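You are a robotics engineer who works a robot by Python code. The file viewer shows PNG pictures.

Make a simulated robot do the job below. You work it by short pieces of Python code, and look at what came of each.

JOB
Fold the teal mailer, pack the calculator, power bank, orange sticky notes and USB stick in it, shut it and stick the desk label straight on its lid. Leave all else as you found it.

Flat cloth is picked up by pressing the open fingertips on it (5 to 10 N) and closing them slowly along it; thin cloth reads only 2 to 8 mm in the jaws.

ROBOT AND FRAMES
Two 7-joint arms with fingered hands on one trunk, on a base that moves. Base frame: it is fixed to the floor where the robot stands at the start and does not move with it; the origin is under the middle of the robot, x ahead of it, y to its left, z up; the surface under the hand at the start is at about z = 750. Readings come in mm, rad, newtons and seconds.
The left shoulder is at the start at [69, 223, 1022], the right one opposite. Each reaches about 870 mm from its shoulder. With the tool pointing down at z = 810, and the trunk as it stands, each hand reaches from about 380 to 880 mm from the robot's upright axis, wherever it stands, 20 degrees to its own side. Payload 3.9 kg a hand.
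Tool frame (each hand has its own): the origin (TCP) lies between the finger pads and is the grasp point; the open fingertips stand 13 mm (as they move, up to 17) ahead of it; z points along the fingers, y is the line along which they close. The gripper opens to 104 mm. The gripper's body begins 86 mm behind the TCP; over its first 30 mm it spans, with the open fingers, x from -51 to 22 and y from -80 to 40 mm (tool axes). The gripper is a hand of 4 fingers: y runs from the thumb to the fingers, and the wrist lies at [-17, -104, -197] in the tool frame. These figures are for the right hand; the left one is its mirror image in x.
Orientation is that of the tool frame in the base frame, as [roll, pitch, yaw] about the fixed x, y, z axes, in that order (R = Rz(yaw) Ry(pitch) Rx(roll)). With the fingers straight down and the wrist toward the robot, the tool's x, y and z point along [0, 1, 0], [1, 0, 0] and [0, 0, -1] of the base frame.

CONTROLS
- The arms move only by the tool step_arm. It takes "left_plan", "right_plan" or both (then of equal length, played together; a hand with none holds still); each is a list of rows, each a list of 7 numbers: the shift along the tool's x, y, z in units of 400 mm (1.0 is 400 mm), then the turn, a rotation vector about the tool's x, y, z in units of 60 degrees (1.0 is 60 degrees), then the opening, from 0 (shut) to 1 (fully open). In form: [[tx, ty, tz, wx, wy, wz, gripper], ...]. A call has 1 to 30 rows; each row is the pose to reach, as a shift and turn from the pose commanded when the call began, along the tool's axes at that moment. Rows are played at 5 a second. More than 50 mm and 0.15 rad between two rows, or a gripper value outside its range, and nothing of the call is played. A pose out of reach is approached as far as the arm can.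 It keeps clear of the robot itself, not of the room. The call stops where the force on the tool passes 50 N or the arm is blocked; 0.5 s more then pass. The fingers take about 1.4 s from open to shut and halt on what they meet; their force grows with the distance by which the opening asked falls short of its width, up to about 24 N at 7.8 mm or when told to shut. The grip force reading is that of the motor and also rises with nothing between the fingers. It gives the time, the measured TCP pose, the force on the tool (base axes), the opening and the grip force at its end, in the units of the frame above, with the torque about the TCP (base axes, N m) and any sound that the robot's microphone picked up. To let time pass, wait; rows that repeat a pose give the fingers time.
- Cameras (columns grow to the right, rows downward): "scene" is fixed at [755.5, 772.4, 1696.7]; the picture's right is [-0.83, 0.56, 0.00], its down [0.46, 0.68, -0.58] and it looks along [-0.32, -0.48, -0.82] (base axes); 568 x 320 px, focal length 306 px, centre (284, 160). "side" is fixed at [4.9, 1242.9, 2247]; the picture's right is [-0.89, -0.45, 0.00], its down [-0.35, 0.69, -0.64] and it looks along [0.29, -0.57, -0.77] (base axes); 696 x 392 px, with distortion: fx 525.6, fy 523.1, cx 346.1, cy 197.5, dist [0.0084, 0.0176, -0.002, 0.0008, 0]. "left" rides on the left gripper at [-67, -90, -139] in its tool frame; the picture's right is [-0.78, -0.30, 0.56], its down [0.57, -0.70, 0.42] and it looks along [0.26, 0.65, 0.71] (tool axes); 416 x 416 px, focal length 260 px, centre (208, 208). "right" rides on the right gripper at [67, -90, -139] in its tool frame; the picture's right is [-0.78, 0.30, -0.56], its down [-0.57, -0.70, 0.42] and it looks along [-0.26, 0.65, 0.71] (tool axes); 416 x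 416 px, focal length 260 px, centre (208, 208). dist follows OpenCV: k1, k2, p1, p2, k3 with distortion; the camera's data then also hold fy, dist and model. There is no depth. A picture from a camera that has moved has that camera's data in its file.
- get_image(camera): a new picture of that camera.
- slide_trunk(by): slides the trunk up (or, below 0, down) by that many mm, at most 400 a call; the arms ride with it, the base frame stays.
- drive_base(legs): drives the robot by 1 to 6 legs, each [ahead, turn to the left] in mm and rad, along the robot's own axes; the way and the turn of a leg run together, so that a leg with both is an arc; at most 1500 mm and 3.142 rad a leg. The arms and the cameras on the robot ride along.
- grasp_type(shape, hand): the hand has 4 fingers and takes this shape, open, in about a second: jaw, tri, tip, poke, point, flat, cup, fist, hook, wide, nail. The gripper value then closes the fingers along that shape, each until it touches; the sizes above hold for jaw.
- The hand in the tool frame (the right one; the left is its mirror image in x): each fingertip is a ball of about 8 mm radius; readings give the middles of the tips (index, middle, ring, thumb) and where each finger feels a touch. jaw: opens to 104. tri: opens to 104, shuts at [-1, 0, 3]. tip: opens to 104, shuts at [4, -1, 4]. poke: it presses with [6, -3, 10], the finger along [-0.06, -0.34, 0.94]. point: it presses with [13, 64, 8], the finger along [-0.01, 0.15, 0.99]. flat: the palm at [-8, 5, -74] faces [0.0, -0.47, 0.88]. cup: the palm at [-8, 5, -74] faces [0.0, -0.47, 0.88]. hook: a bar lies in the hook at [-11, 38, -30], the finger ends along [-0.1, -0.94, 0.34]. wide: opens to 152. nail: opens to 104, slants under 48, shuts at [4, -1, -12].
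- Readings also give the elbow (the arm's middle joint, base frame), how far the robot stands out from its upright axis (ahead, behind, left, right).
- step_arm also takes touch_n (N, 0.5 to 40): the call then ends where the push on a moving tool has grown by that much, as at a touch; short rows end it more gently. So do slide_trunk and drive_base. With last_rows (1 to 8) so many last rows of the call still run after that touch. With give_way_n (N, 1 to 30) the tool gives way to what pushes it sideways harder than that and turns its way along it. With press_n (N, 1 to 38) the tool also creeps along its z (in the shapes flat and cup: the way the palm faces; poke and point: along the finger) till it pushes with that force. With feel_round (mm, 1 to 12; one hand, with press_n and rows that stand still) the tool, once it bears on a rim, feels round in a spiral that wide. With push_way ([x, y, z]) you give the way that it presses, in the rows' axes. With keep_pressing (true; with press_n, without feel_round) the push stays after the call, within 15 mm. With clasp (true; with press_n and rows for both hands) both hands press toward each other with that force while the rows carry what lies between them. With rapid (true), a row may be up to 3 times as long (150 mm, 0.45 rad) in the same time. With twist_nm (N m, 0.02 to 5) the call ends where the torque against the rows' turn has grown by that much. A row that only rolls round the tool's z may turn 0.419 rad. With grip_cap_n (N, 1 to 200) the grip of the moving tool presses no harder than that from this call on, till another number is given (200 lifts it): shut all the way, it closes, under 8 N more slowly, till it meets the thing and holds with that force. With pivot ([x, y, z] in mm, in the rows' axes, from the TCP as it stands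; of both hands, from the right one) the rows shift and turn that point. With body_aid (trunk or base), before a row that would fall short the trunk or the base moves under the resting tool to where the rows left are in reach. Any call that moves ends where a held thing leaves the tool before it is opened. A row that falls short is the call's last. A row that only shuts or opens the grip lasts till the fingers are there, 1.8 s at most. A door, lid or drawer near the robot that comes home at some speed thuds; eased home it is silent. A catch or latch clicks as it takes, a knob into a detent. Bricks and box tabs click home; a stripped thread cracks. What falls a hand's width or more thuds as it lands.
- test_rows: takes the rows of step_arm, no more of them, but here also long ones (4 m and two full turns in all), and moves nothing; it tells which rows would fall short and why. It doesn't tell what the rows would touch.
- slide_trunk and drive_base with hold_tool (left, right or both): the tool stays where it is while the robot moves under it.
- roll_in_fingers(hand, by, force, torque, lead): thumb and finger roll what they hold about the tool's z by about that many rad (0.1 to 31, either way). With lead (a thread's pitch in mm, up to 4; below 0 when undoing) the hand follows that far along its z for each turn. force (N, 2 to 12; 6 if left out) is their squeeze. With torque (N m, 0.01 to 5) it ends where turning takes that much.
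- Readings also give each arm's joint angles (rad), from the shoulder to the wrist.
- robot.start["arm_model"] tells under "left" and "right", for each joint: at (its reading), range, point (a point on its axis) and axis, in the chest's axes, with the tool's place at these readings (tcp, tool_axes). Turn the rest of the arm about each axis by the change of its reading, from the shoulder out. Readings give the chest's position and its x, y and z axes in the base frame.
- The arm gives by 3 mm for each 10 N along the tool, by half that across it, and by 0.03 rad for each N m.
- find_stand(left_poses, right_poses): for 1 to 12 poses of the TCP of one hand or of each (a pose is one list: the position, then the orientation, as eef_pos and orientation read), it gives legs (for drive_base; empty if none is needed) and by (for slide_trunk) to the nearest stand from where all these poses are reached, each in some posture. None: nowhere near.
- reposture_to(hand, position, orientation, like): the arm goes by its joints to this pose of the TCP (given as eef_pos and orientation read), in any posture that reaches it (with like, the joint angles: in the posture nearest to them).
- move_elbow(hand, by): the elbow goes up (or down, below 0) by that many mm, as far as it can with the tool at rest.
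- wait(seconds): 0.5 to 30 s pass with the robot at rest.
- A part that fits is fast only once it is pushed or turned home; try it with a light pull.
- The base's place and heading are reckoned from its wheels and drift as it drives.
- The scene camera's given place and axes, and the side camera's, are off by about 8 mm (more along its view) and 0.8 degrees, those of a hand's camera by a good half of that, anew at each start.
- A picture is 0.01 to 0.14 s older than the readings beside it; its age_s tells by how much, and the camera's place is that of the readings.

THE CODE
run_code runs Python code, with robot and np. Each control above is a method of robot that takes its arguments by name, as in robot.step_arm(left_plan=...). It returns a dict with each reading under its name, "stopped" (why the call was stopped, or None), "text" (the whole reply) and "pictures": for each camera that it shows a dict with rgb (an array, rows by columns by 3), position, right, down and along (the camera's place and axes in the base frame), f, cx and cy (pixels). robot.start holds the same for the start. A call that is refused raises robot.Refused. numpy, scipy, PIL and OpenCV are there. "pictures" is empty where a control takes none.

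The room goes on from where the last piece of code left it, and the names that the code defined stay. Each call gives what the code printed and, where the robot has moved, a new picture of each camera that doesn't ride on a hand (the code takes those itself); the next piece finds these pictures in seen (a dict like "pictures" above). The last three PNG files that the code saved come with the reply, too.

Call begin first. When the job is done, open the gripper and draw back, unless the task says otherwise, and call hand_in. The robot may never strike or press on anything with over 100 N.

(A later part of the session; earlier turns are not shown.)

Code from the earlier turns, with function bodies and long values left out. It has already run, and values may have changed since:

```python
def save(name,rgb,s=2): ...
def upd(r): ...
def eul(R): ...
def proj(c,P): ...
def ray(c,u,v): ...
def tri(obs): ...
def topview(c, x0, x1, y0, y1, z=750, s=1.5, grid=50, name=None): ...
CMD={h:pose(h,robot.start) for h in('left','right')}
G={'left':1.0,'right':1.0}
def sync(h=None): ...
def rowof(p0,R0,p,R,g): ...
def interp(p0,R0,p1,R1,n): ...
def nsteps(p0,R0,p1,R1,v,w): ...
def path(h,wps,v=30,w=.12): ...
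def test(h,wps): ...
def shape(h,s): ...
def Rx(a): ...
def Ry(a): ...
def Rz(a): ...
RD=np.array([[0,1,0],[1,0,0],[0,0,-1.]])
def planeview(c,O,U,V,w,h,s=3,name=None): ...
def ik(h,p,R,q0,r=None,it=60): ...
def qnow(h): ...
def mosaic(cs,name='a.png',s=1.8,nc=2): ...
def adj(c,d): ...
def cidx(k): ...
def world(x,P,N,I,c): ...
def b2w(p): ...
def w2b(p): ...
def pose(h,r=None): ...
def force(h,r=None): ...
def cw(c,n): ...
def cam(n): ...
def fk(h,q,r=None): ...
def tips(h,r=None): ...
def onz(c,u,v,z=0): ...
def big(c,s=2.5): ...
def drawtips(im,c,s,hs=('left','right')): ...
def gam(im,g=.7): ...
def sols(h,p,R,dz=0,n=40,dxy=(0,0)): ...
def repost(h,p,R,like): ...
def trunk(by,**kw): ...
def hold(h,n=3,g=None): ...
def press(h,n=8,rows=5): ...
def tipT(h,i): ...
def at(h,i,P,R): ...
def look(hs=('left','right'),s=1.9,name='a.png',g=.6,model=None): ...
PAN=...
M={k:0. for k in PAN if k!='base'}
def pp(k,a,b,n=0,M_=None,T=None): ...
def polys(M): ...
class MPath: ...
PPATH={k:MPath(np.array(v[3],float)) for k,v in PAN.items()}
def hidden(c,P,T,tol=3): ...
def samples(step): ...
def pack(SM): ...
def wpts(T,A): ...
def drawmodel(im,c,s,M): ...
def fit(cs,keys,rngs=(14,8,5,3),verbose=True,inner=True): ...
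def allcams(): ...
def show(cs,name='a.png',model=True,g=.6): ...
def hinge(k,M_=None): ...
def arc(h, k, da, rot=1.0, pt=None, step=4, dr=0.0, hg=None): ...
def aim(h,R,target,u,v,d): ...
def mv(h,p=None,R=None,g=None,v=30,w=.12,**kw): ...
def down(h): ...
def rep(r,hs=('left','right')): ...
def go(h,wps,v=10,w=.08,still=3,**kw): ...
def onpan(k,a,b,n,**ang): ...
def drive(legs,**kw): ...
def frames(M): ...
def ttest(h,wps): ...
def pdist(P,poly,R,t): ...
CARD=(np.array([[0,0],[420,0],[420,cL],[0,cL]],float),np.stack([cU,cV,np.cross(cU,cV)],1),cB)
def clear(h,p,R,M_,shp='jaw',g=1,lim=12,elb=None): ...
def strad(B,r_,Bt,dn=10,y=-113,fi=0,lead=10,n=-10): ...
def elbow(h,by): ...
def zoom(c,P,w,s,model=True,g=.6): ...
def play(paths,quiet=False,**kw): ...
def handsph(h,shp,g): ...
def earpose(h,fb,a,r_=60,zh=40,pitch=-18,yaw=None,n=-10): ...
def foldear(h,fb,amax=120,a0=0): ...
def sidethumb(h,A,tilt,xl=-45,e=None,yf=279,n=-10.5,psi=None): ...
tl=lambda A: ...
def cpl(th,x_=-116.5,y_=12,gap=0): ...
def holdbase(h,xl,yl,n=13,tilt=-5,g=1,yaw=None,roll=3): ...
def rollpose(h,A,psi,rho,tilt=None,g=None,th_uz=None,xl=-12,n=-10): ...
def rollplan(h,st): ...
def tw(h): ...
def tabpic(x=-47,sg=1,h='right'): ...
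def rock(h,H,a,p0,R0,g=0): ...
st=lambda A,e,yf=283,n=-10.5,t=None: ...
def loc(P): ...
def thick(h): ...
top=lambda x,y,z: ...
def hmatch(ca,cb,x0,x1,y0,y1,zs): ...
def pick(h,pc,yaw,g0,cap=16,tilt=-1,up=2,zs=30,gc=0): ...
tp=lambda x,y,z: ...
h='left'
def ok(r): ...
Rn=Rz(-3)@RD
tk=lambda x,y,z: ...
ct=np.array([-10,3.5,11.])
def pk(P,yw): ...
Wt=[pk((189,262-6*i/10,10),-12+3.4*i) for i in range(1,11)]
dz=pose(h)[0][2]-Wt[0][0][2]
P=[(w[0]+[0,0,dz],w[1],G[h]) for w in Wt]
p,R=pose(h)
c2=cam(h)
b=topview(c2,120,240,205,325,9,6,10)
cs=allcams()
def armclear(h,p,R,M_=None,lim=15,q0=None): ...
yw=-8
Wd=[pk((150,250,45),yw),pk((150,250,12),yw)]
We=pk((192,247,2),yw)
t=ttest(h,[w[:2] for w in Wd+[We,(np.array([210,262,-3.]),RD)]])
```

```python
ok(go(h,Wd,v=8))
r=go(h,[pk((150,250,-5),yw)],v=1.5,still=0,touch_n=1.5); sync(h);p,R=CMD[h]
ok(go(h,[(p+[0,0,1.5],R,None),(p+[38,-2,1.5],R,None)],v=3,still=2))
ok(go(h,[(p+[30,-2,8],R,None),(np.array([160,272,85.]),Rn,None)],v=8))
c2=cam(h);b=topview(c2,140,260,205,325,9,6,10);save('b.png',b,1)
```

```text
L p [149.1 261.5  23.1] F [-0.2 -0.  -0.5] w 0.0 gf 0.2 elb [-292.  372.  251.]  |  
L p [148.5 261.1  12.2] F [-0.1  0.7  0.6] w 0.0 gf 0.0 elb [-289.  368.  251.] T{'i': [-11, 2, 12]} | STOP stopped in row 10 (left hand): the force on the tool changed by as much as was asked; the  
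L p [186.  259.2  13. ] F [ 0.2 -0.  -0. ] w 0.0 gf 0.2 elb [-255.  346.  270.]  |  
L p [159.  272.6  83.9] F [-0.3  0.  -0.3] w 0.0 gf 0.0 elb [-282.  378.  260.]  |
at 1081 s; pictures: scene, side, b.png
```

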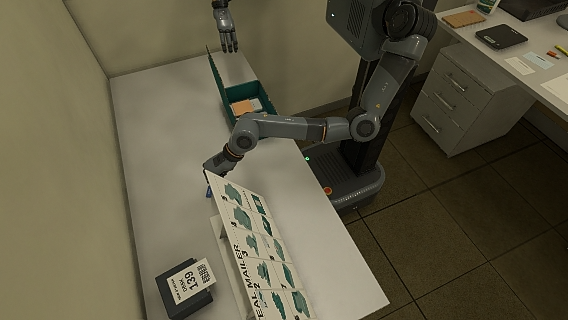

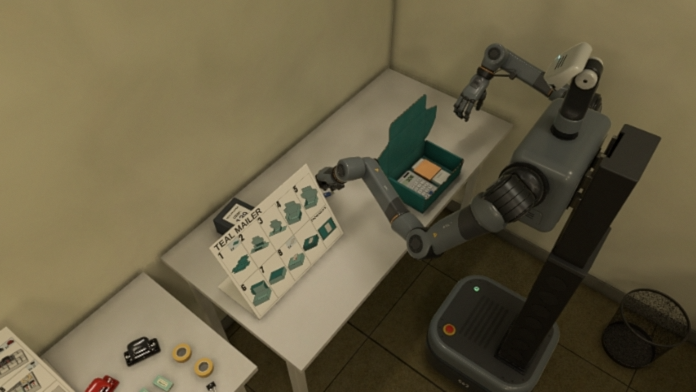

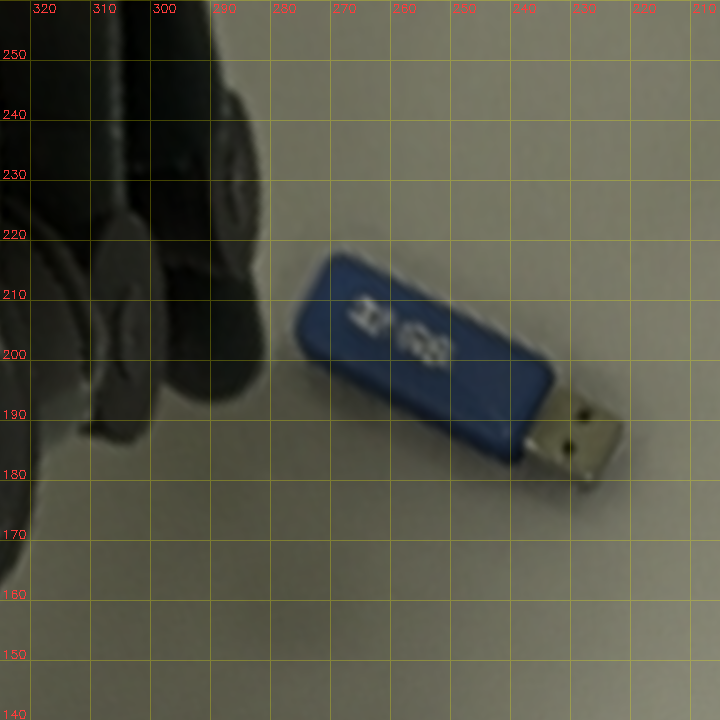

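```python
shape(h,'nail')
Ru=Rz(-18)@RD
r=go(h,[(np.array([185,262,60.]),Ru,.3)],v=8,still=8); ft=np.array(r['left_fingertips']);print(ft,r['left_grip_width'])
mid=(ft[0]+ft[3])/2; mid[2]=0
pu=np.array([200.3,253.5,0])-Ru@mid
print(pu,clear(h,pu+[0,0,12],Ru,M,'jaw',.3,lim=15),armclear(h,pu+[0,0,-3],Ru))
ok(go(h,[(pu+[0,0,30],Ru,.3),(pu+[0,0,12],Ru,.3)],v=5))
c=cam(h); im=gam(big(c,3),.7); drawtips(im,c,3);save('b.png',im,1); print(tips(h).round(1))
```

```text
L p [184.4 262.4  59.3] F [0.1 0.1 0.1] w 30.3 gf 0.0 elb [-256.  374.  281.]  |  
[[ -9.1  23.2 -11.4]
 [ 11.6  -2.7 -45.9]
 [ 29.7  -7.7 -53.3]
 [  0.1 -23.7 -13.3]] 30.3
[201.93 257.7    0.  ] CARD:wrist=11 table:mtip=-1 CARD:arm=1
L p [203.5 257.3  11.3] F [ 0.2 -0.3 -0.1] w 30.3 gf 0.0 elb [-226.  343.  292.]  |  
[[222.7 241.3  22.6]
 [204.7 268.9  57.3]
 [205.7 287.6  64.8]
 [181.1 264.7  24.7]]
at 1087 s; pictures: scene, side, b.png
```

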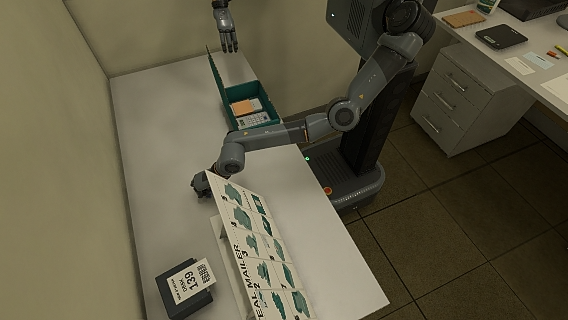

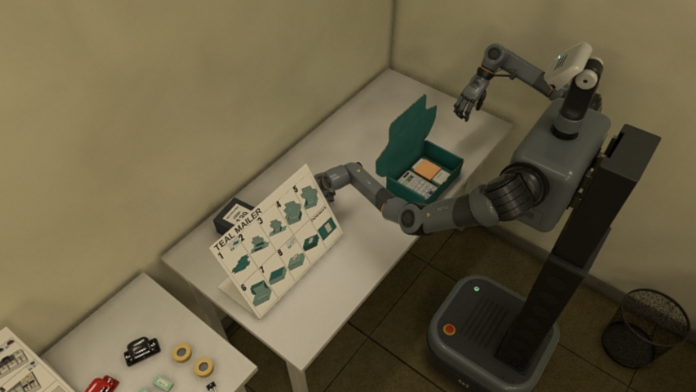

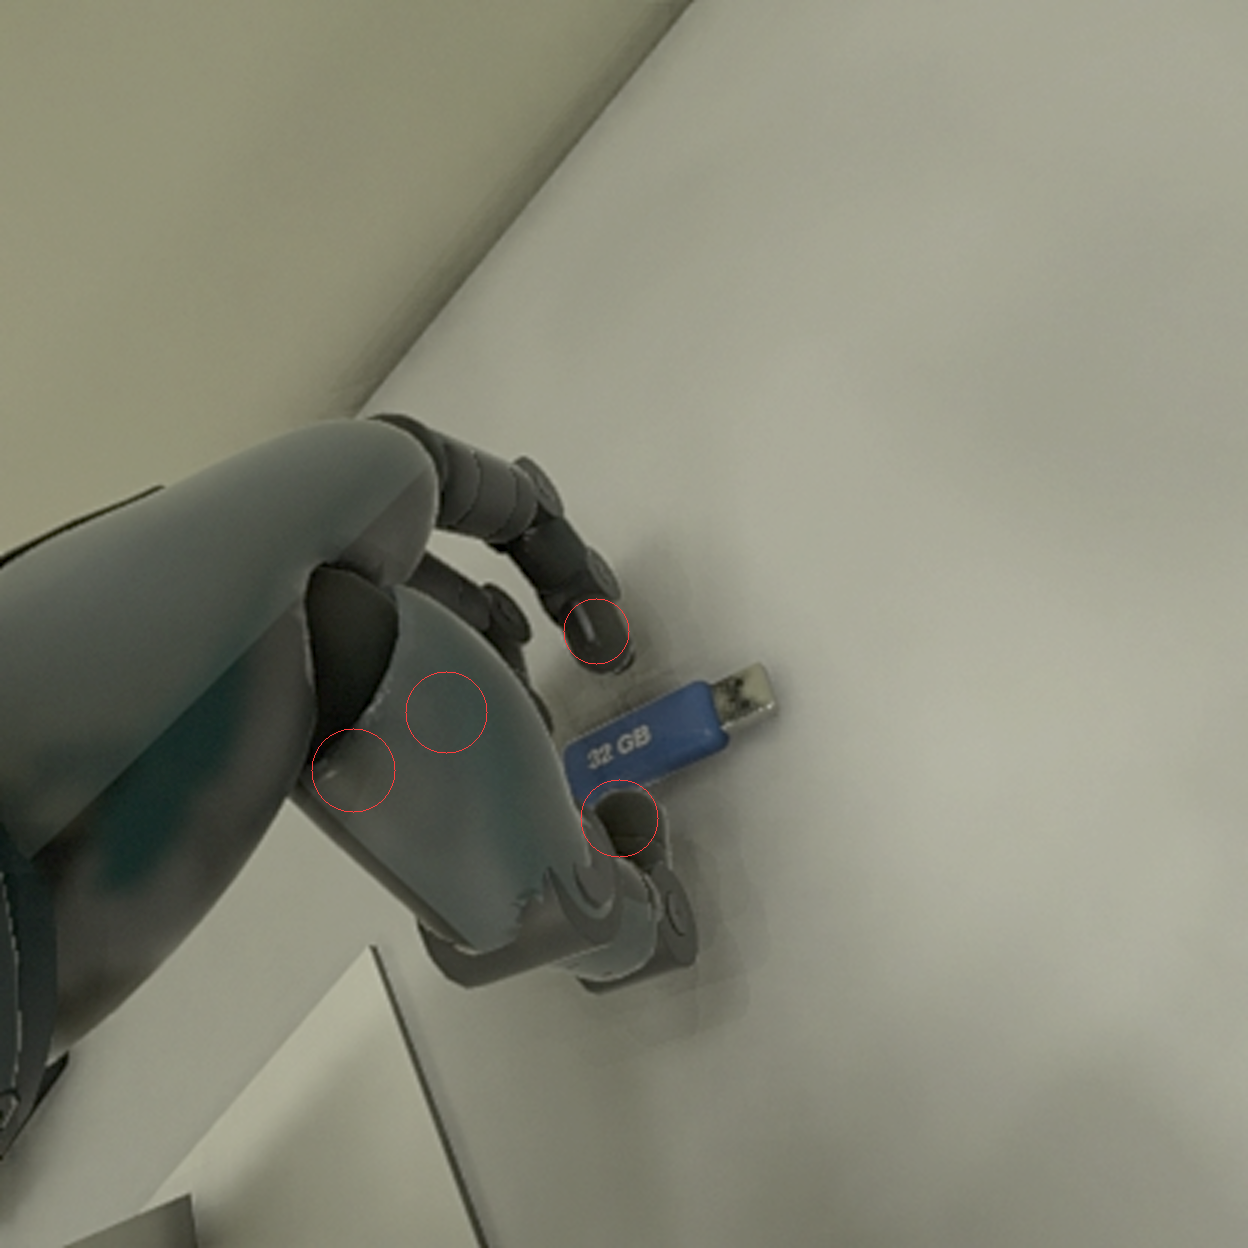

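```python
Ru=Rz(-15)@Ry(-1.5)@RD
pu=np.array([200.5,254.5,0])-Ru@mid;pu[2]=0
ok(go(h,[(pu+[0,0,7],Ru,.3)],v=3,still=1))
r=go(h,[(pu+[0,0,-8],Ru,.3)],v=1.5,still=0,touch_n=2); print(tips(h).round(1)); sync(h)
r=play({h:hold(h,4)},press_n=3,keep_pressing=False)
r=play({h:hold(h,8,g=0)},press_n=3,grip_cap_n=6); print(tips(h).round(1))
p,R=pose(h);sync(h)
r=go(h,[(p+[0,0,24],R,0)],v=6,still=5); print(r['left_fingertips'])
c=cam(h); im=gam(big(c,3),.7); drawtips(im,c,3);save('b.png',im,1)
```

```text
L p [202.7 257.6   6.9] F [-0.4 -1.3 -0.3] w 30.3 gf 0.1 elb [-235.  345.  286.]  |  
L p [201.2 259.1  -4. ] F [-0.6 -0.1  0.6] w 30.3 gf 0.2 elb [-235.  339.  287.] T{'t': [-5, -20, -4]} | STOP stopped in row 9 (left hand): the force on the tool changed by as much as was asked; the c 
[[220.9 244.4   8. ]
 [200.4 271.3  41.8]
 [200.1 290.1  49.1]
 [177.8 264.2   8.9]]
L p [202.3 258.6  -5.8] F [ 0.2 -0.1  2.5] w 32.0 gf 0.0 elb [-236.  337.  290.] T{'i': [-13, 17, -4], 't': [-2, -23, -5]} |  
L p [202.1 258.4  -6.1] F [-0.3  0.1  2.7] w 13.2 gf 6.2 elb [-236.  337.  290.] T{'i': [-6, 7, -10], 't': [-3, -12, -11]} |  
[[211.4 247.4   6.9]
 [201.6 270.2  47.9]
 [202.7 289.5  55.6]
 [185.8 262.8   7.4]]
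L p [201.2 257.7  16.7] F [-0.3 -0.1 -0.2] w 12.3 gf 5.8 elb [-240.  346.  285.] T{'i': [-6, 6, -11], 't': [-2, -12, -13]} |  
[[-8.2, 11.1, -11.6], [10.2, -1.5, -56.4], [30.4, -4.2, -64.8], [0.4, -18.9, -12.9]]
at 1095 s; pictures: scene, side, b.png
```

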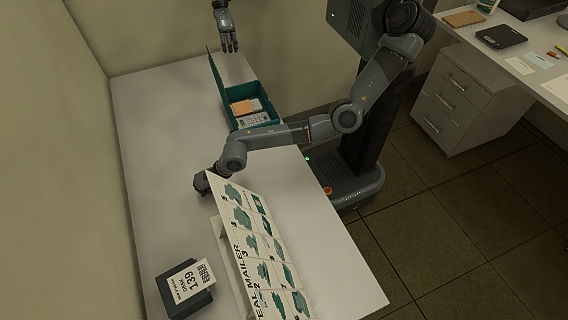

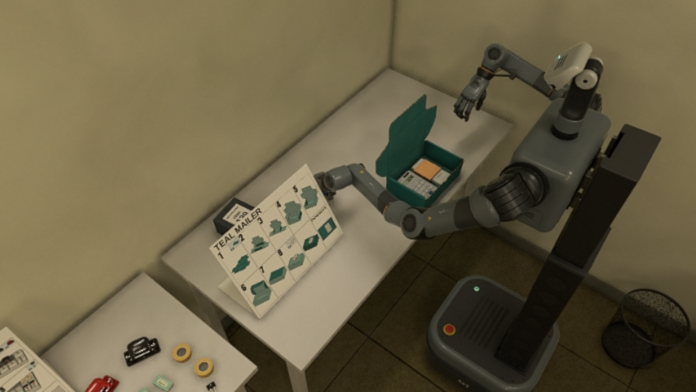

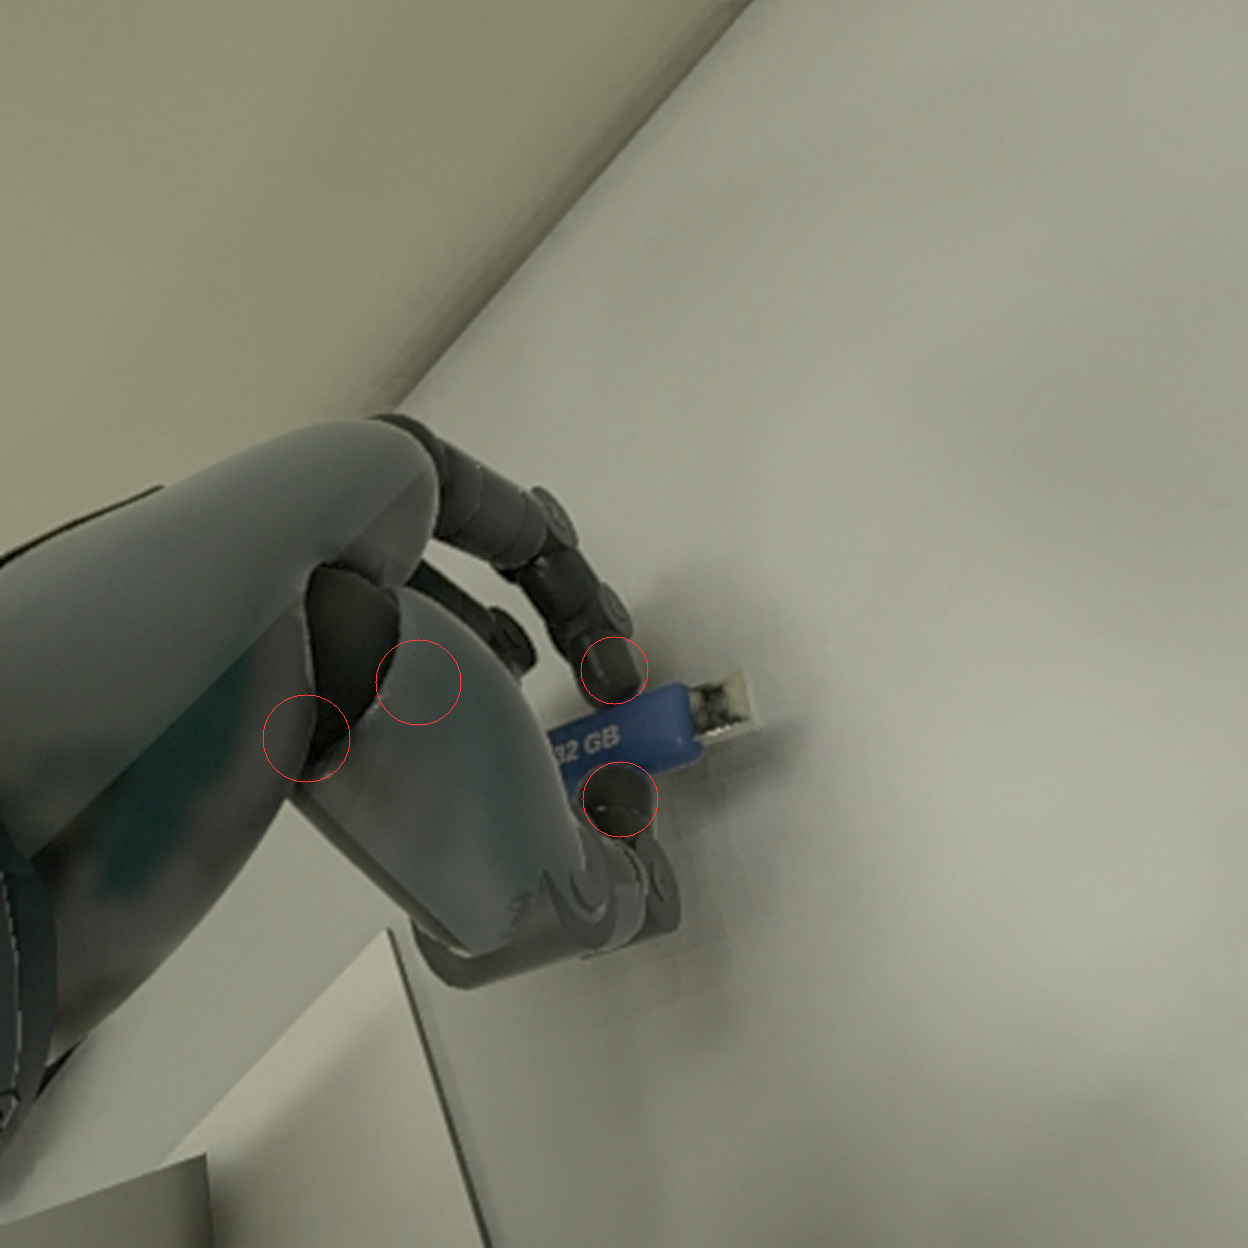

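```python
Rq=Rz(-8)@Ry(-1.5)@RD
W=[(np.array([170,265,20.]),Rq,0),(np.array([120,272,20.]),Rq,0),(np.array([20,272,20.]),Rq,0),(np.array([-50,255,20.]),Rz(-40)@Ry(-1.5)@RD,0),(np.array([-55,200,25.]),Rz(-80)@Ry(-1.5)@RD,0)]
t=ttest(h,[w[:2] for w in W]);print(t,set(clear(h,q[0],q[1],M,'jaw',.2,lim=8) for q in path(h,W,15,.1)),[armclear(h,w[0],w[1]) for w in W])
assert t.startswith('every')
r=ok(go(h,W,v=10,w=.06)); print(r['left_fingertips'])
c=cam(h); im=gam(big(c,3),.7); drawtips(im,c,3);save('b.png',im,1)
```

```text
every row is in reach {'', 'CARD:flange=28 table:mtip=7', 'CARD:palm3=35 table:mtip=7', 'CARD:palm2=36 table:mtip=7', 'CARD:rpp=38 table:mtip=7', 'CARD:rpip=39 table:mtip=7', 'CARD:flange=21 table:mtip=6', 'table:mtip=7', 'CARD:palm2=29 table:mtip=7', 'CARD:flange=32 table:mtip=7', 'CARD:flange=24 table:mtip=7', 'CARD:rmcp=36 table:mtip=7', 'CARD:palm2=31 table:mtip=7'} ['CARD:arm=19', '', '', '', '']
L p [-54.9 200.   25.1] F [-0.  -0.1 -0.2] w 12.4 gf 5.9 elb [-348.  494.  300.] T{'i': [-7, 6, -12], 't': [-2, -12, -14]} |  
[[-8.2, 11.1, -11.6], [10.2, -1.5, -56.4], [30.2, -3.8, -65.3], [-0.6, -17.0, -14.3]]
at 1105 s; pictures: scene, side, b.png
```

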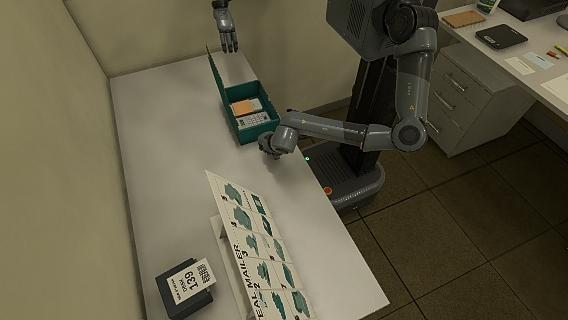

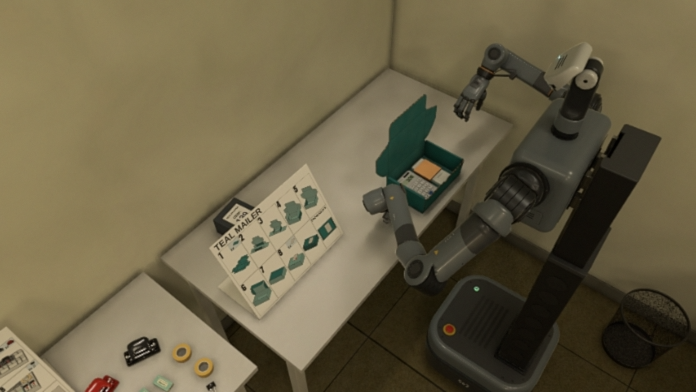

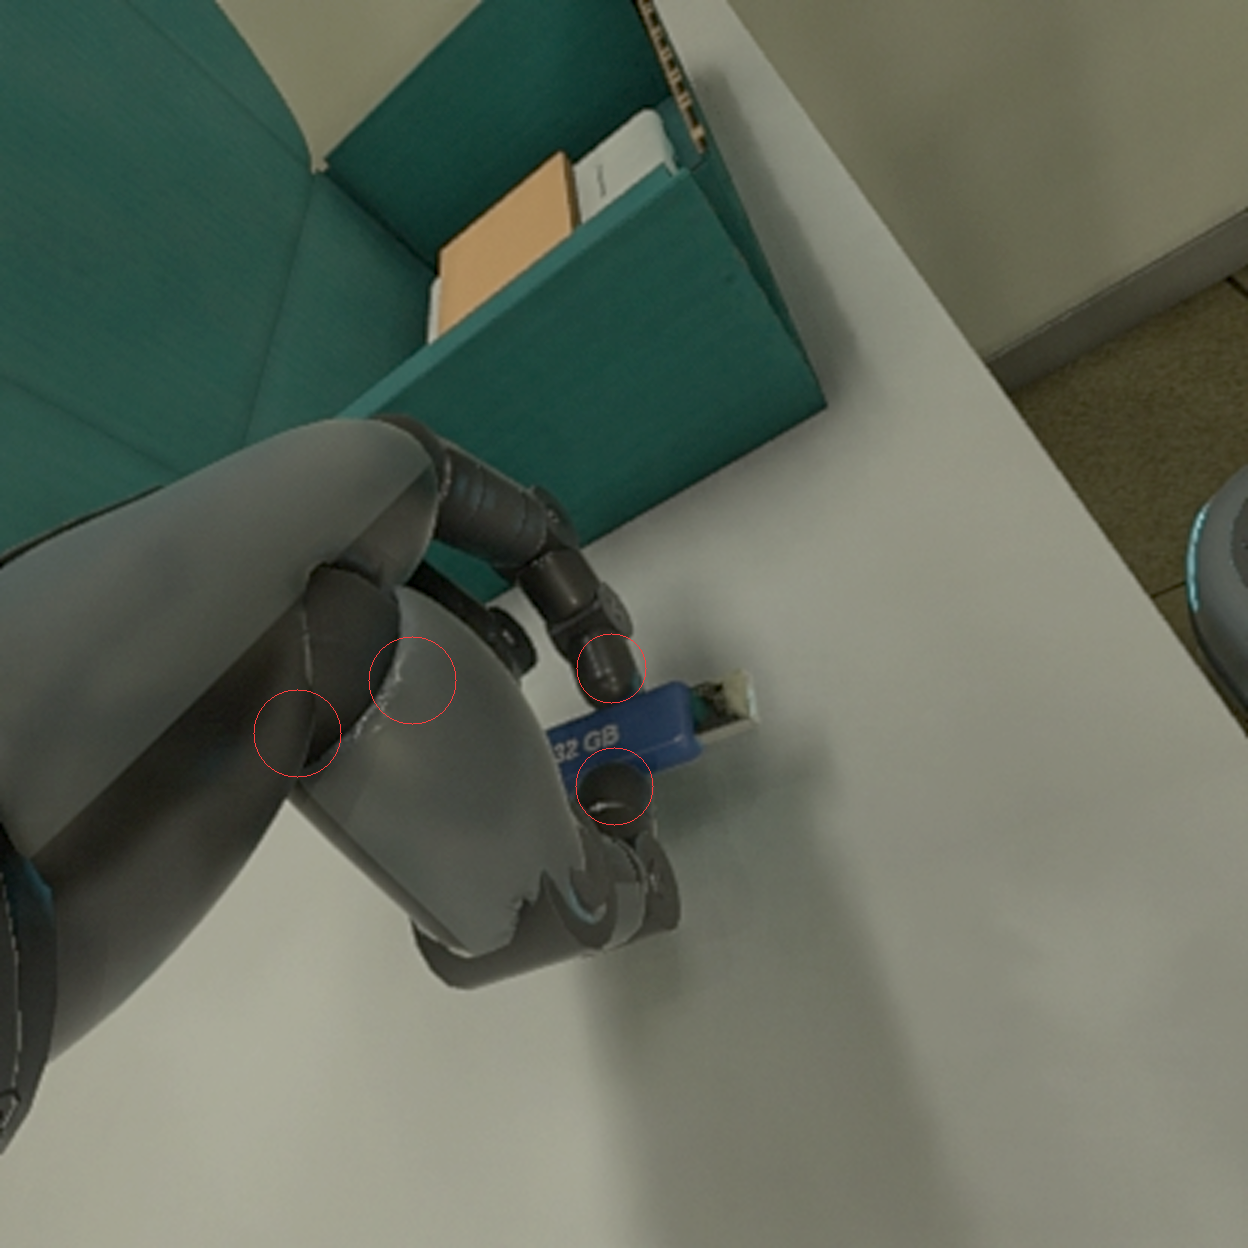

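```python
Rp=Rz(M['th']-78)@Ry(-1.5)@RD; pt=pp('base',22,-40,0);pt[2]=0
W=[(np.array([-55,195,100.]),Rp,0),(np.array([-50,60,100.]),Rp,0),(pt+[-8,0,95],Rp,0),(pt+[0,0,40],Rp,0)]
t=ttest(h,[w[:2] for w in W]);print(t,set(clear(h,q[0],q[1],M,'jaw',.2,lim=8) for q in path(h,W,15,.1)),[armclear(h,w[0],w[1]) for w in W])
assert t.startswith('every')
r=ok(go(h,W,v=10,w=.06))
r=go(h,[(pt+[0,0,18],Rp,0)],v=1.5,still=0,touch_n=1.5); print(tips(h).round(0))
cs=allcams();show(cs)
```

```text
every row is in reach {'', 'oL:ttip=8 sL:ttip=4 iL:ttip=4', 'oL:itip=6 oL:mtip=6 sL:itip=6 sL:mtip=6', 'sL:mtip=7 iL:mtip=7', 'oL:ttip=4 sL:ttip=4 iL:ttip=6', 'oL:mtip=4 oL:itip=7 oL:rtip=8 sL:mtip=3 sL:itip=4 sL:rtip=8 iL:mtip=3 iL:itip=4'} ['', '', '', '']
L p [-32.1 -63.5  39.2] F [-0.1 -0.  -0.1] w 12.7 gf 5.8 elb [-252.  322.  272.] T{'i': [-7, 6, -12], 't': [-2, -10, -13]} |  
L p [-31.2 -66.1  24.3] F [ 0.9 -0.4  0.1] w 12.9 gf 6.1 elb [-253.  318.  270.] T{'i': [-7, 5, -12], 't': [-2, -11, -13]} | STOP stopped in row 12 (left hand): the force on the tool changed by as much as was asked; the  
[[-37. -79.  36.]
 [-22. -61.  81.]
 [ -3. -56.  90.]
 [-34. -49.  39.]]
at 1117 s; pictures: scene, side, a.png
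```

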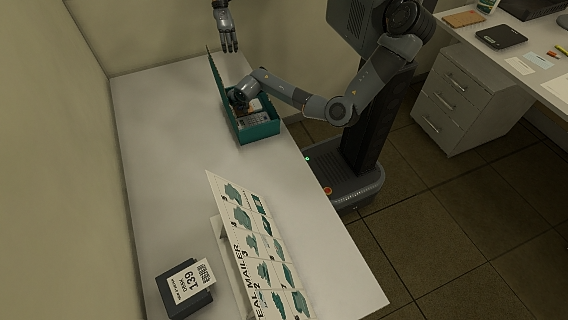

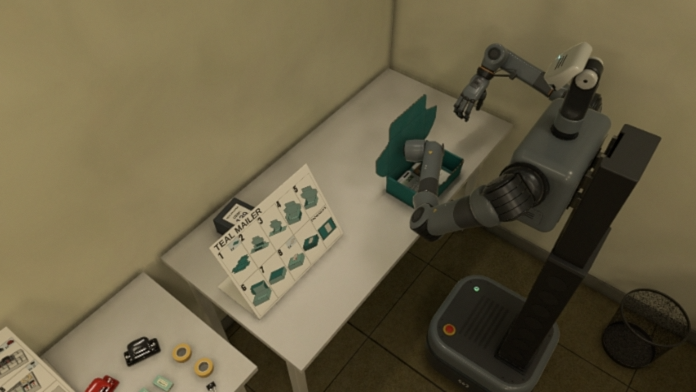

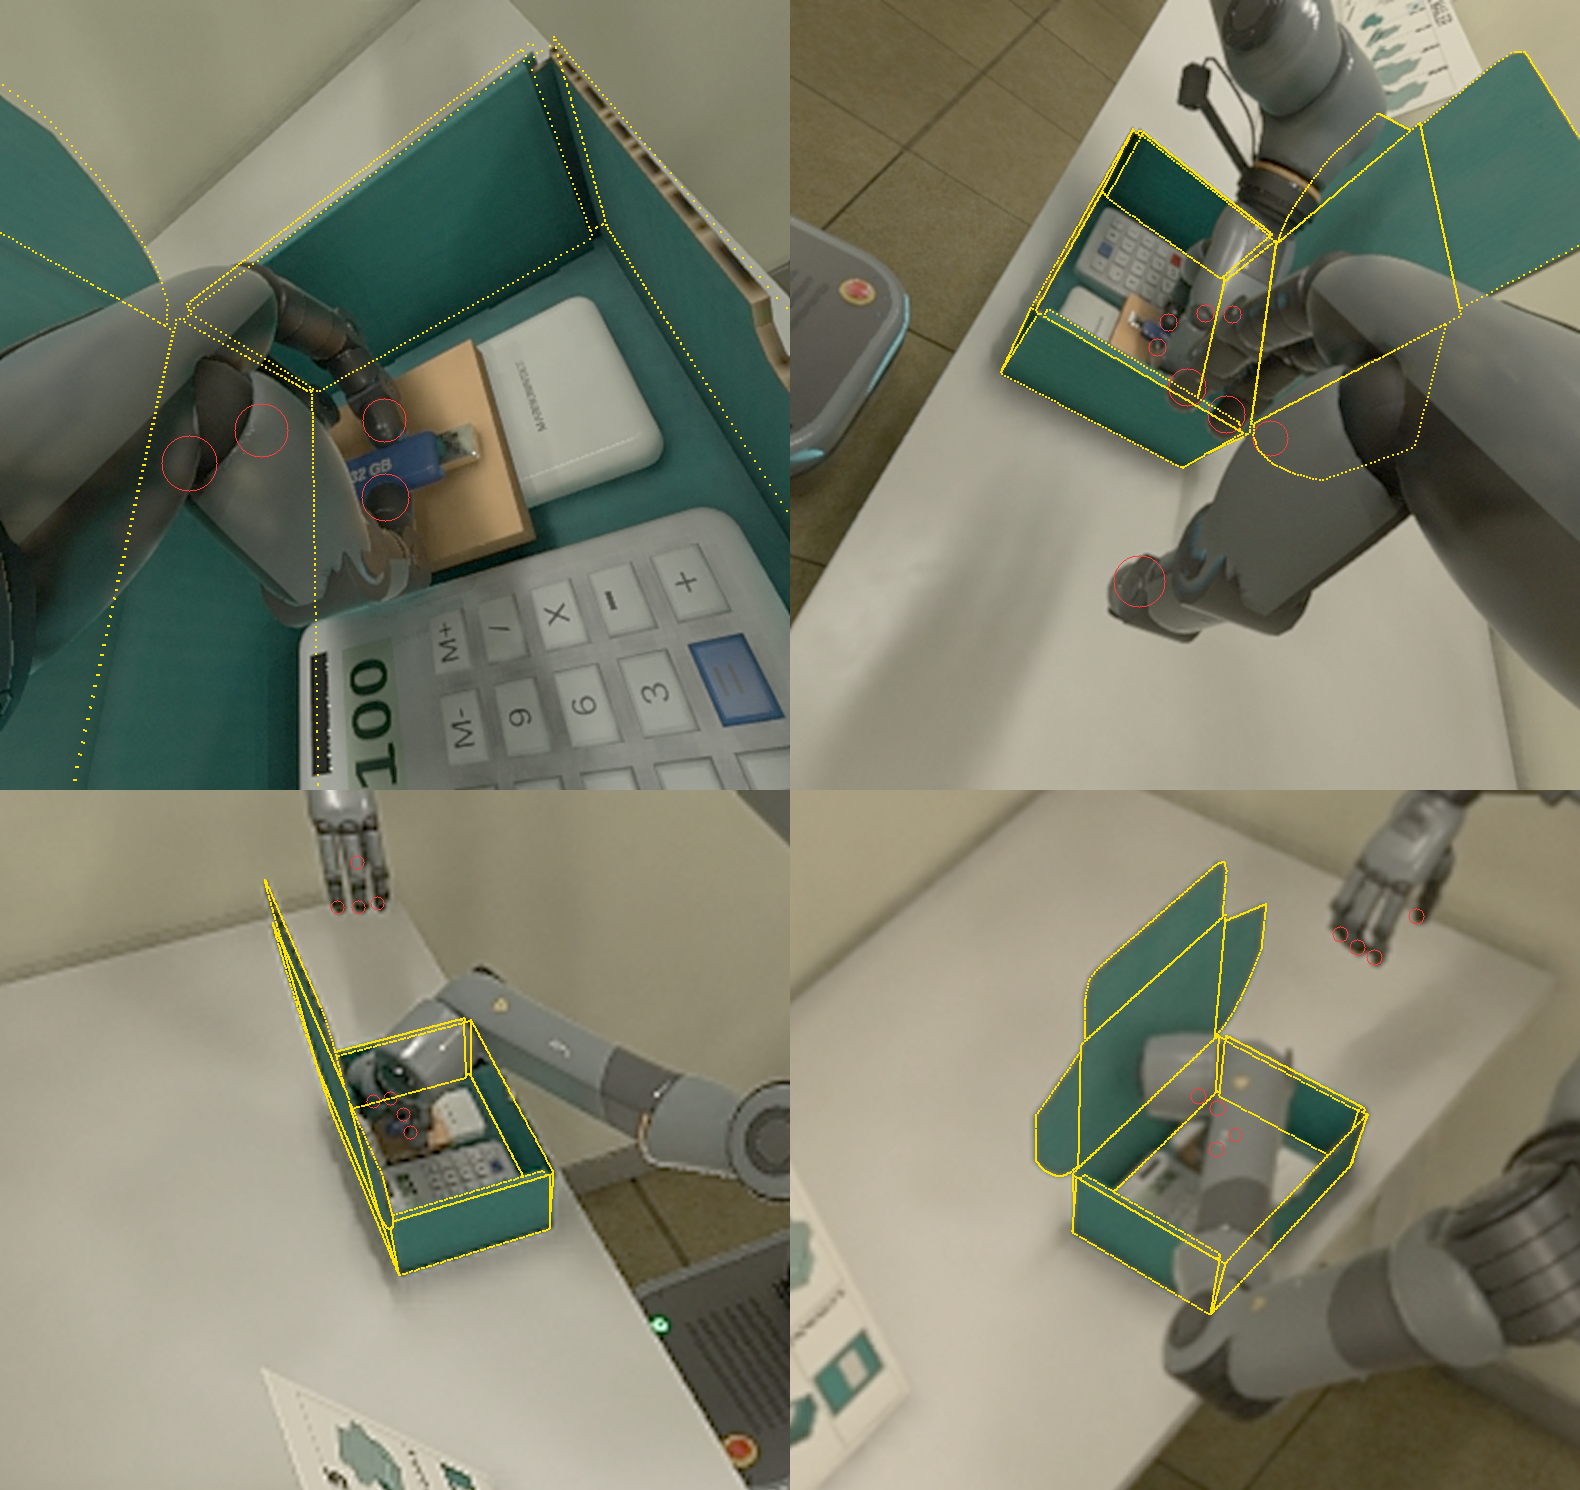

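```python
sync(h);p,R=CMD[h]
r=play({h:[(p+[0,0,1],R,.3)]*5},grip_cap_n=200)
ok(go(h,[(p+[0,0,25],R,.3),(p+[-12,0,100],R,.3),(np.array([-70,140,170.]),Rz(-85)@RD,.3)],v=12))
shape(h,'jaw')
cs=allcams();fit(cs,['x','y','th','F','B','lid','dL','dR'],[5,5,3,4,4,5,8,8]);show(cs)
topview(cs[0],-150,50,-170,110,24,5,10,'b.png')
```

```text
L p [-30.  -63.4  24.9] F [-0.   0.2  0.4] w 31.1 gf 0.0 elb [-250.  319.  267.]  |  
L p [-69.4 142.8 169.4] F [ 0.3 -0.1  0. ] w 31.3 gf 0.1 elb [-309.  489.  323.]  |  
x=-50.7±0.2 y=-22.5±0.1 th=-2.2±0.1 F=87.1±0.5 B=86.9±0.3 lid=-0.3±0.4 dL=0.4±0.5 dR=0.4±0.6 n [181, 234, 238, 218] med 1.08
at 1126 s; pictures: scene, side, a.png, b.png
```

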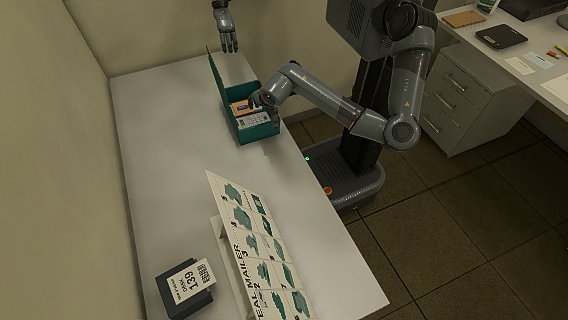

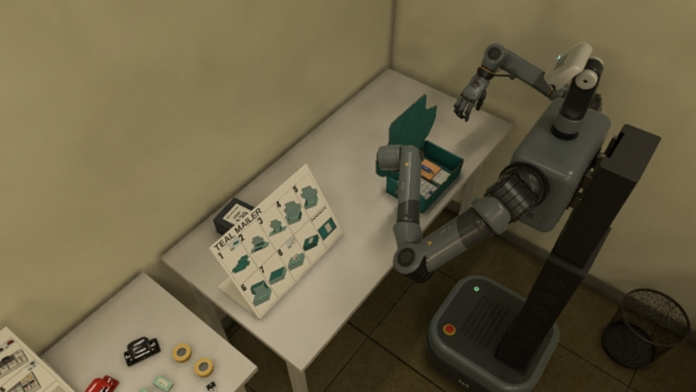

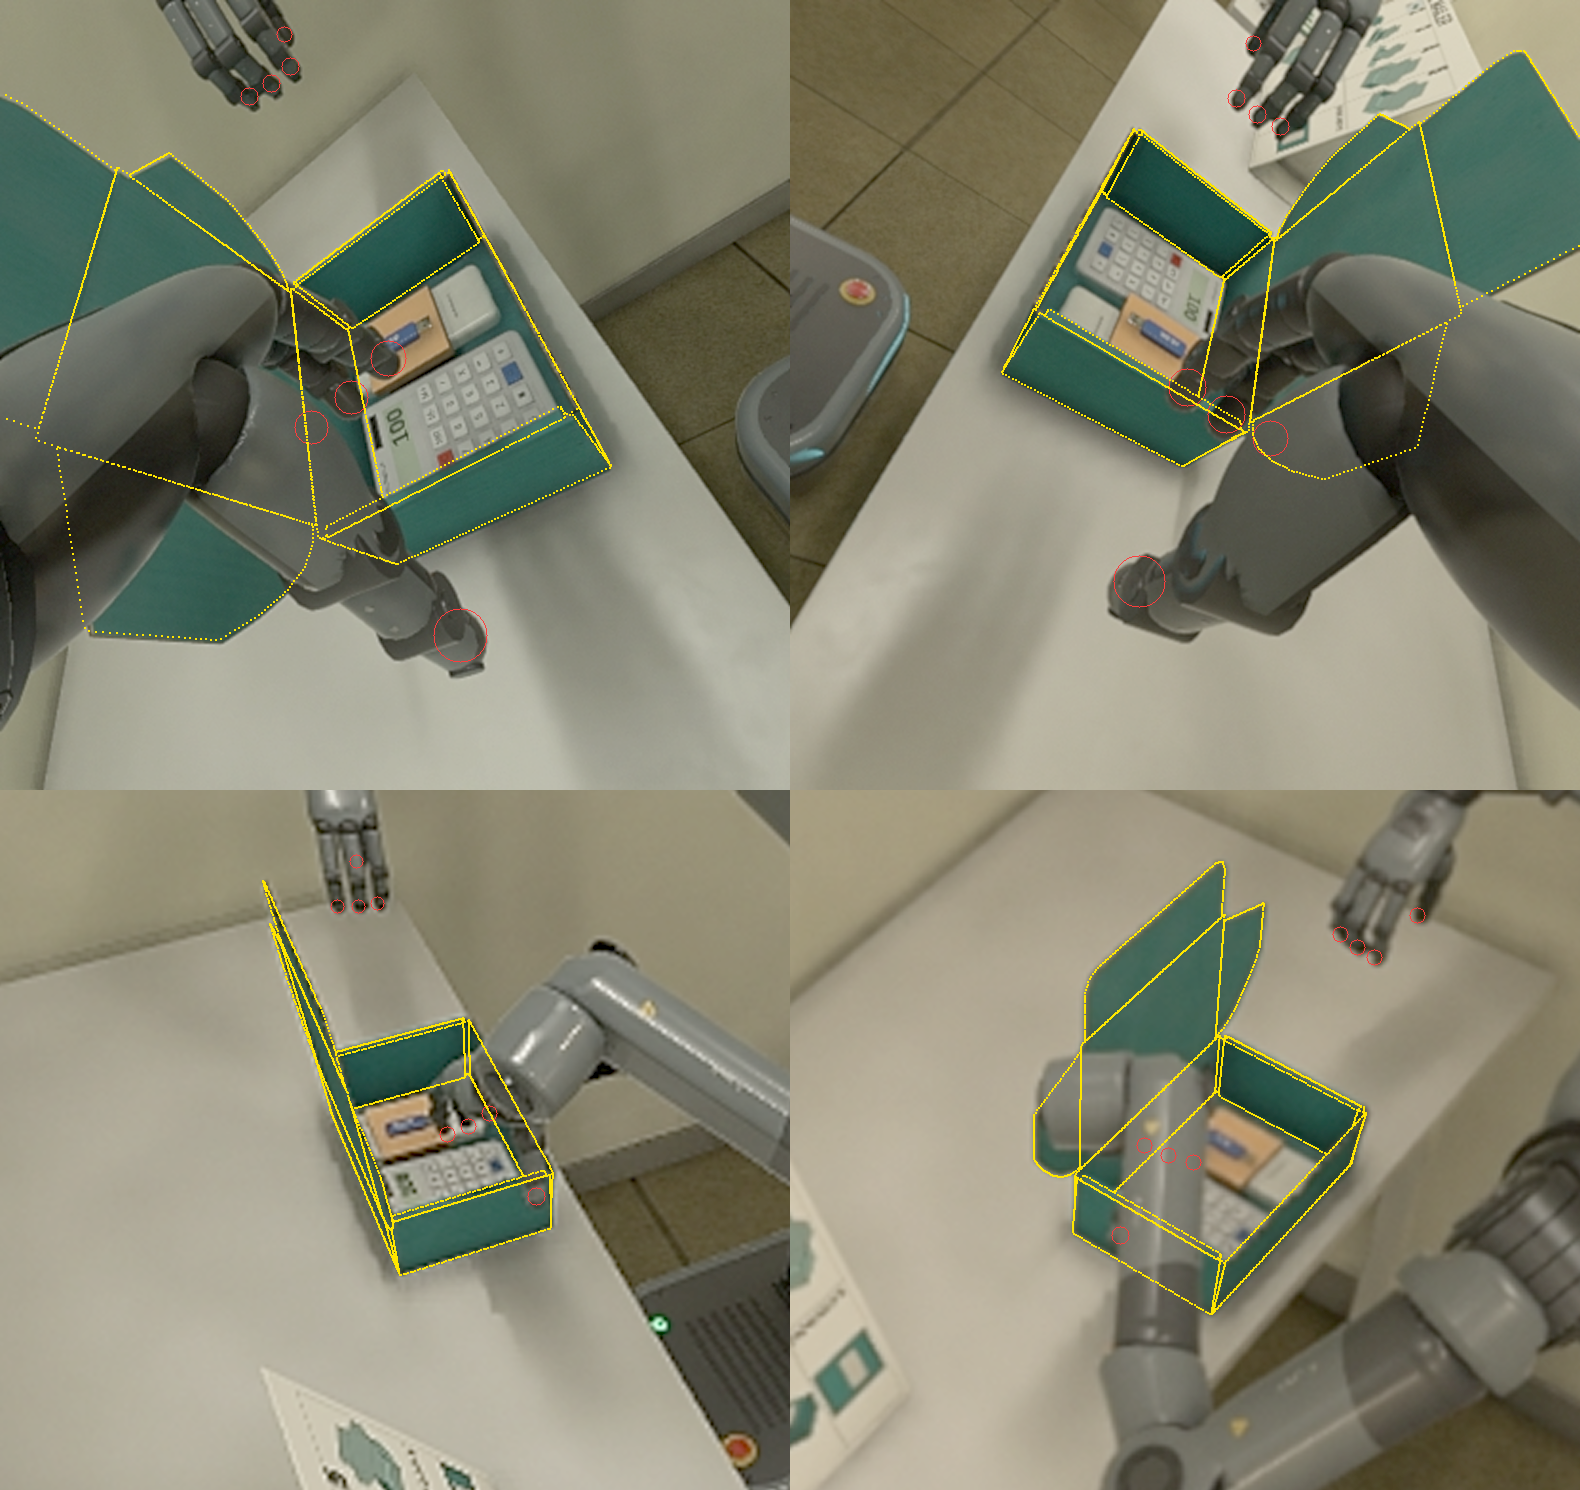

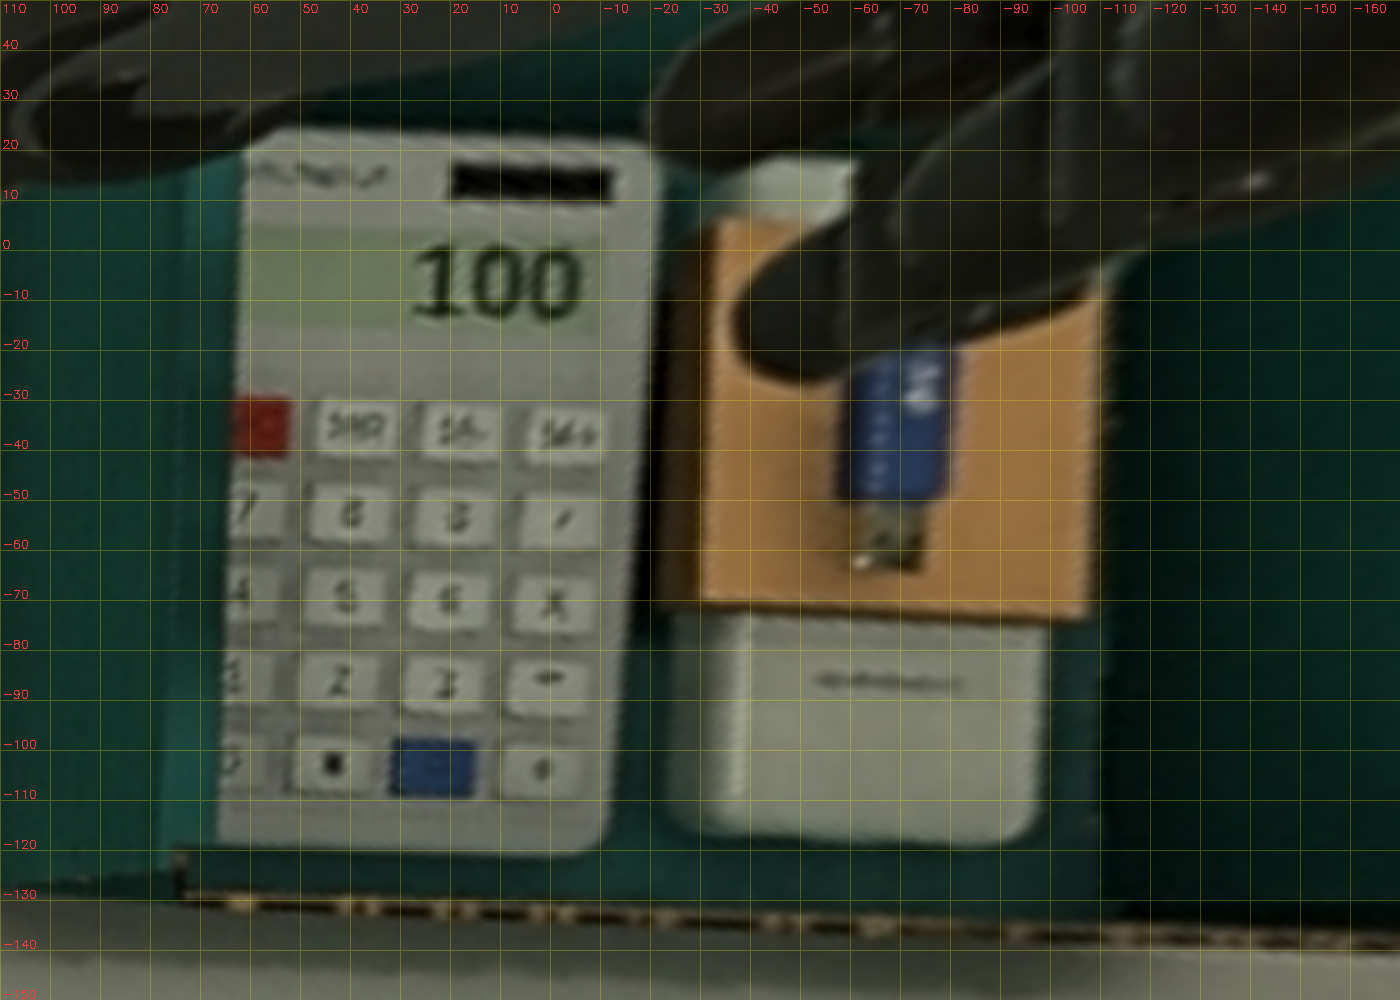

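```python
def dustpose(h,phi,r=54,n=-10,a=247,tilt=-8,M_=None,yaw=None):
    sg=1 if h=='left' else -1;k='dL' if sg>0 else 'dR'
    Mk={**(M_ or M),k:phi}
    yw=np.interp(phi,[0,60,90,125,140],[100,90,75,55,45]) if yaw is None else yaw
    R=Rz(M['th']-sg*yw)@Ry(tilt)@RD
    return pp(k,a,sg*(115+r),n,M_=Mk)-R@np.array([-13*sg,65,-1.]),R,None,Mk
def pinchwall(h,x=-25,z=48,cap=18):
    sg=1 if h=='left' else -1;R=Rz(M['th']-90*sg)@RD
    W=[(pp('base',x,sg*122,125),R,.32),(pp('base',x,sg*122,z),R,.32)]
    t=ttest(h,[w[:2] for w in W]); assert t.startswith('every'),t
    ok(go(h,W,v=14,still=2,quiet=True)); r=play({h:hold(h,6,g=0)},grip_cap_n=cap); sync(h); print(thick(h)); return r
h='left'
for phi in (0,30,60,90,110,125):
    w=dustpose(h,phi); print(phi,w[0].round(0),clear(h,w[0],w[1],w[3],'point',1,lim=8),armclear(h,w[0],w[1],w[3]))
w0=dustpose(h,0,n=-24)
AP=[(np.array([-50,270,230.]),w0[1],None),(w0[0]+[0,55,70],w0[1],None),(w0[0]+[0,0,60],w0[1],None),w0[:3]]
print(set(clear(h,q[0],q[1],M,'point',1,lim=8) for q in path(h,AP,15,.1)))
print(ttest(h,[w[:2] for w in AP]+[dustpose(h,p_)[:2] for p_ in (0,60,90,125)]))
```

```text
0 [ 84. 202. 156.] dL:itip=-0 dL:idip=-0 dL:ipip=1 
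30 [ 50. 203. 157.] dL:itip=-0 dL:idip=3 
60 [ 20. 190. 159.] dL:itip=-0 dL:idip=5 
90 [-10. 166. 159.] dL:itip=-0 dL:idip=6 
110 [-24. 146. 159.] dL:itip=-0 dL:idip=6 
125 [-29. 129. 159.] dL:itip=-0 dL:idip=7 
{''}
every row is in reach
at 1128 s; pictures: scene, side
```

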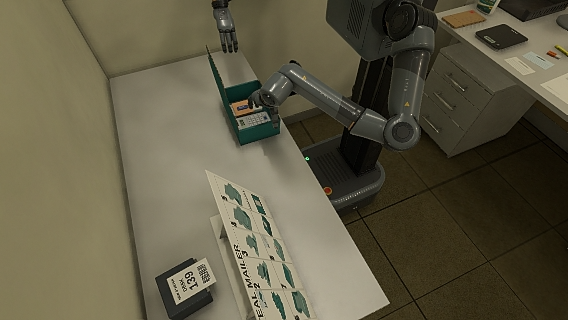

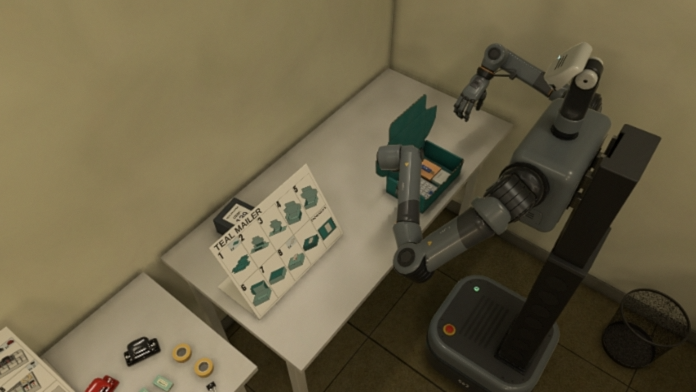

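```python
go('right',[(pp('base',-25,-160,170),Rz(M['th']+90)@RD,.32)],v=20)
pinchwall('right')
ok(go(h,[AP[0][:2]+(1,)],v=20)); shape(h,'point')
ok(go(h,AP[1:],v=15))
for phi in (0,15,30,45,60):
    ok(go(h,[dustpose(h,phi)[:3]],v=6,still=1))
M['dL']=45
cs=allcams();fit(cs,['lid','dL'],[15,30]);show(cs)
```

```text
R p [ -82.1 -181.2  172.2] F [ 0.1  0.  -0.4] w 32.7 gf 0.0 elb [-394. -368.  299.]  |  
R p [ -79.  -145.4   50.8] F [-0.1  0.   0. ] w 4.4 gf 18.0 elb [-398. -335.  262.] T{'i': [8, 6, 4], 'm': [-11, 5, 3], 'r': [-30, 5, 0], 't': [0, -4, 2]} |  
(np.float64(8.9), 127.5)
L p [-49.1 271.7 230.4] F [-0.3  0.1  0.2] w 92.9 gf 0.0 elb [-329.  530.  366.]  |  
L p [ 99.5 202.  154.2] F [0.3 0.1 0.1] w 0.0 gf 0.1 elb [-201.  401.  358.]  |  
L p [ 85.3 204.2 155.4] F [-0.1  0.5  0.1] w 0.0 gf 0.2 elb [-213.  418.  354.]  |  
L p [ 68.6 206.4 157.8] F [ 1.8 -0.1 -0.4] w 95.9 gf 0.2 elb [-230.  436.  346.] T{'i': [-21, 62, -16]} |  
L p [ 52.5 206.4 156.4] F [ 1.7 -0.2  0.8] w 95.9 gf 0.0 elb [-248.  454.  340.] T{'i': [-20, 65, 1]} |  
L p [ 35.4 200.4 157.9] F [ 1.2  0.7 -0.4] w 0.0 gf 0.1 elb [-262.  464.  331.] T{'i': [-19, 68, 4]} |  
L p [ 21.8 192.7 158.8] F [2.7 1.1 0.2] w 96.2 gf 0.1 elb [-276.  468.  326.] T{'i': [-18, 67, 6]} |  
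lid=7.8±0.2 dL=46.0±1.3 n [124, 93, 125, 179] med 3.12
at 1151 s; pictures: scene, side, a.png
```

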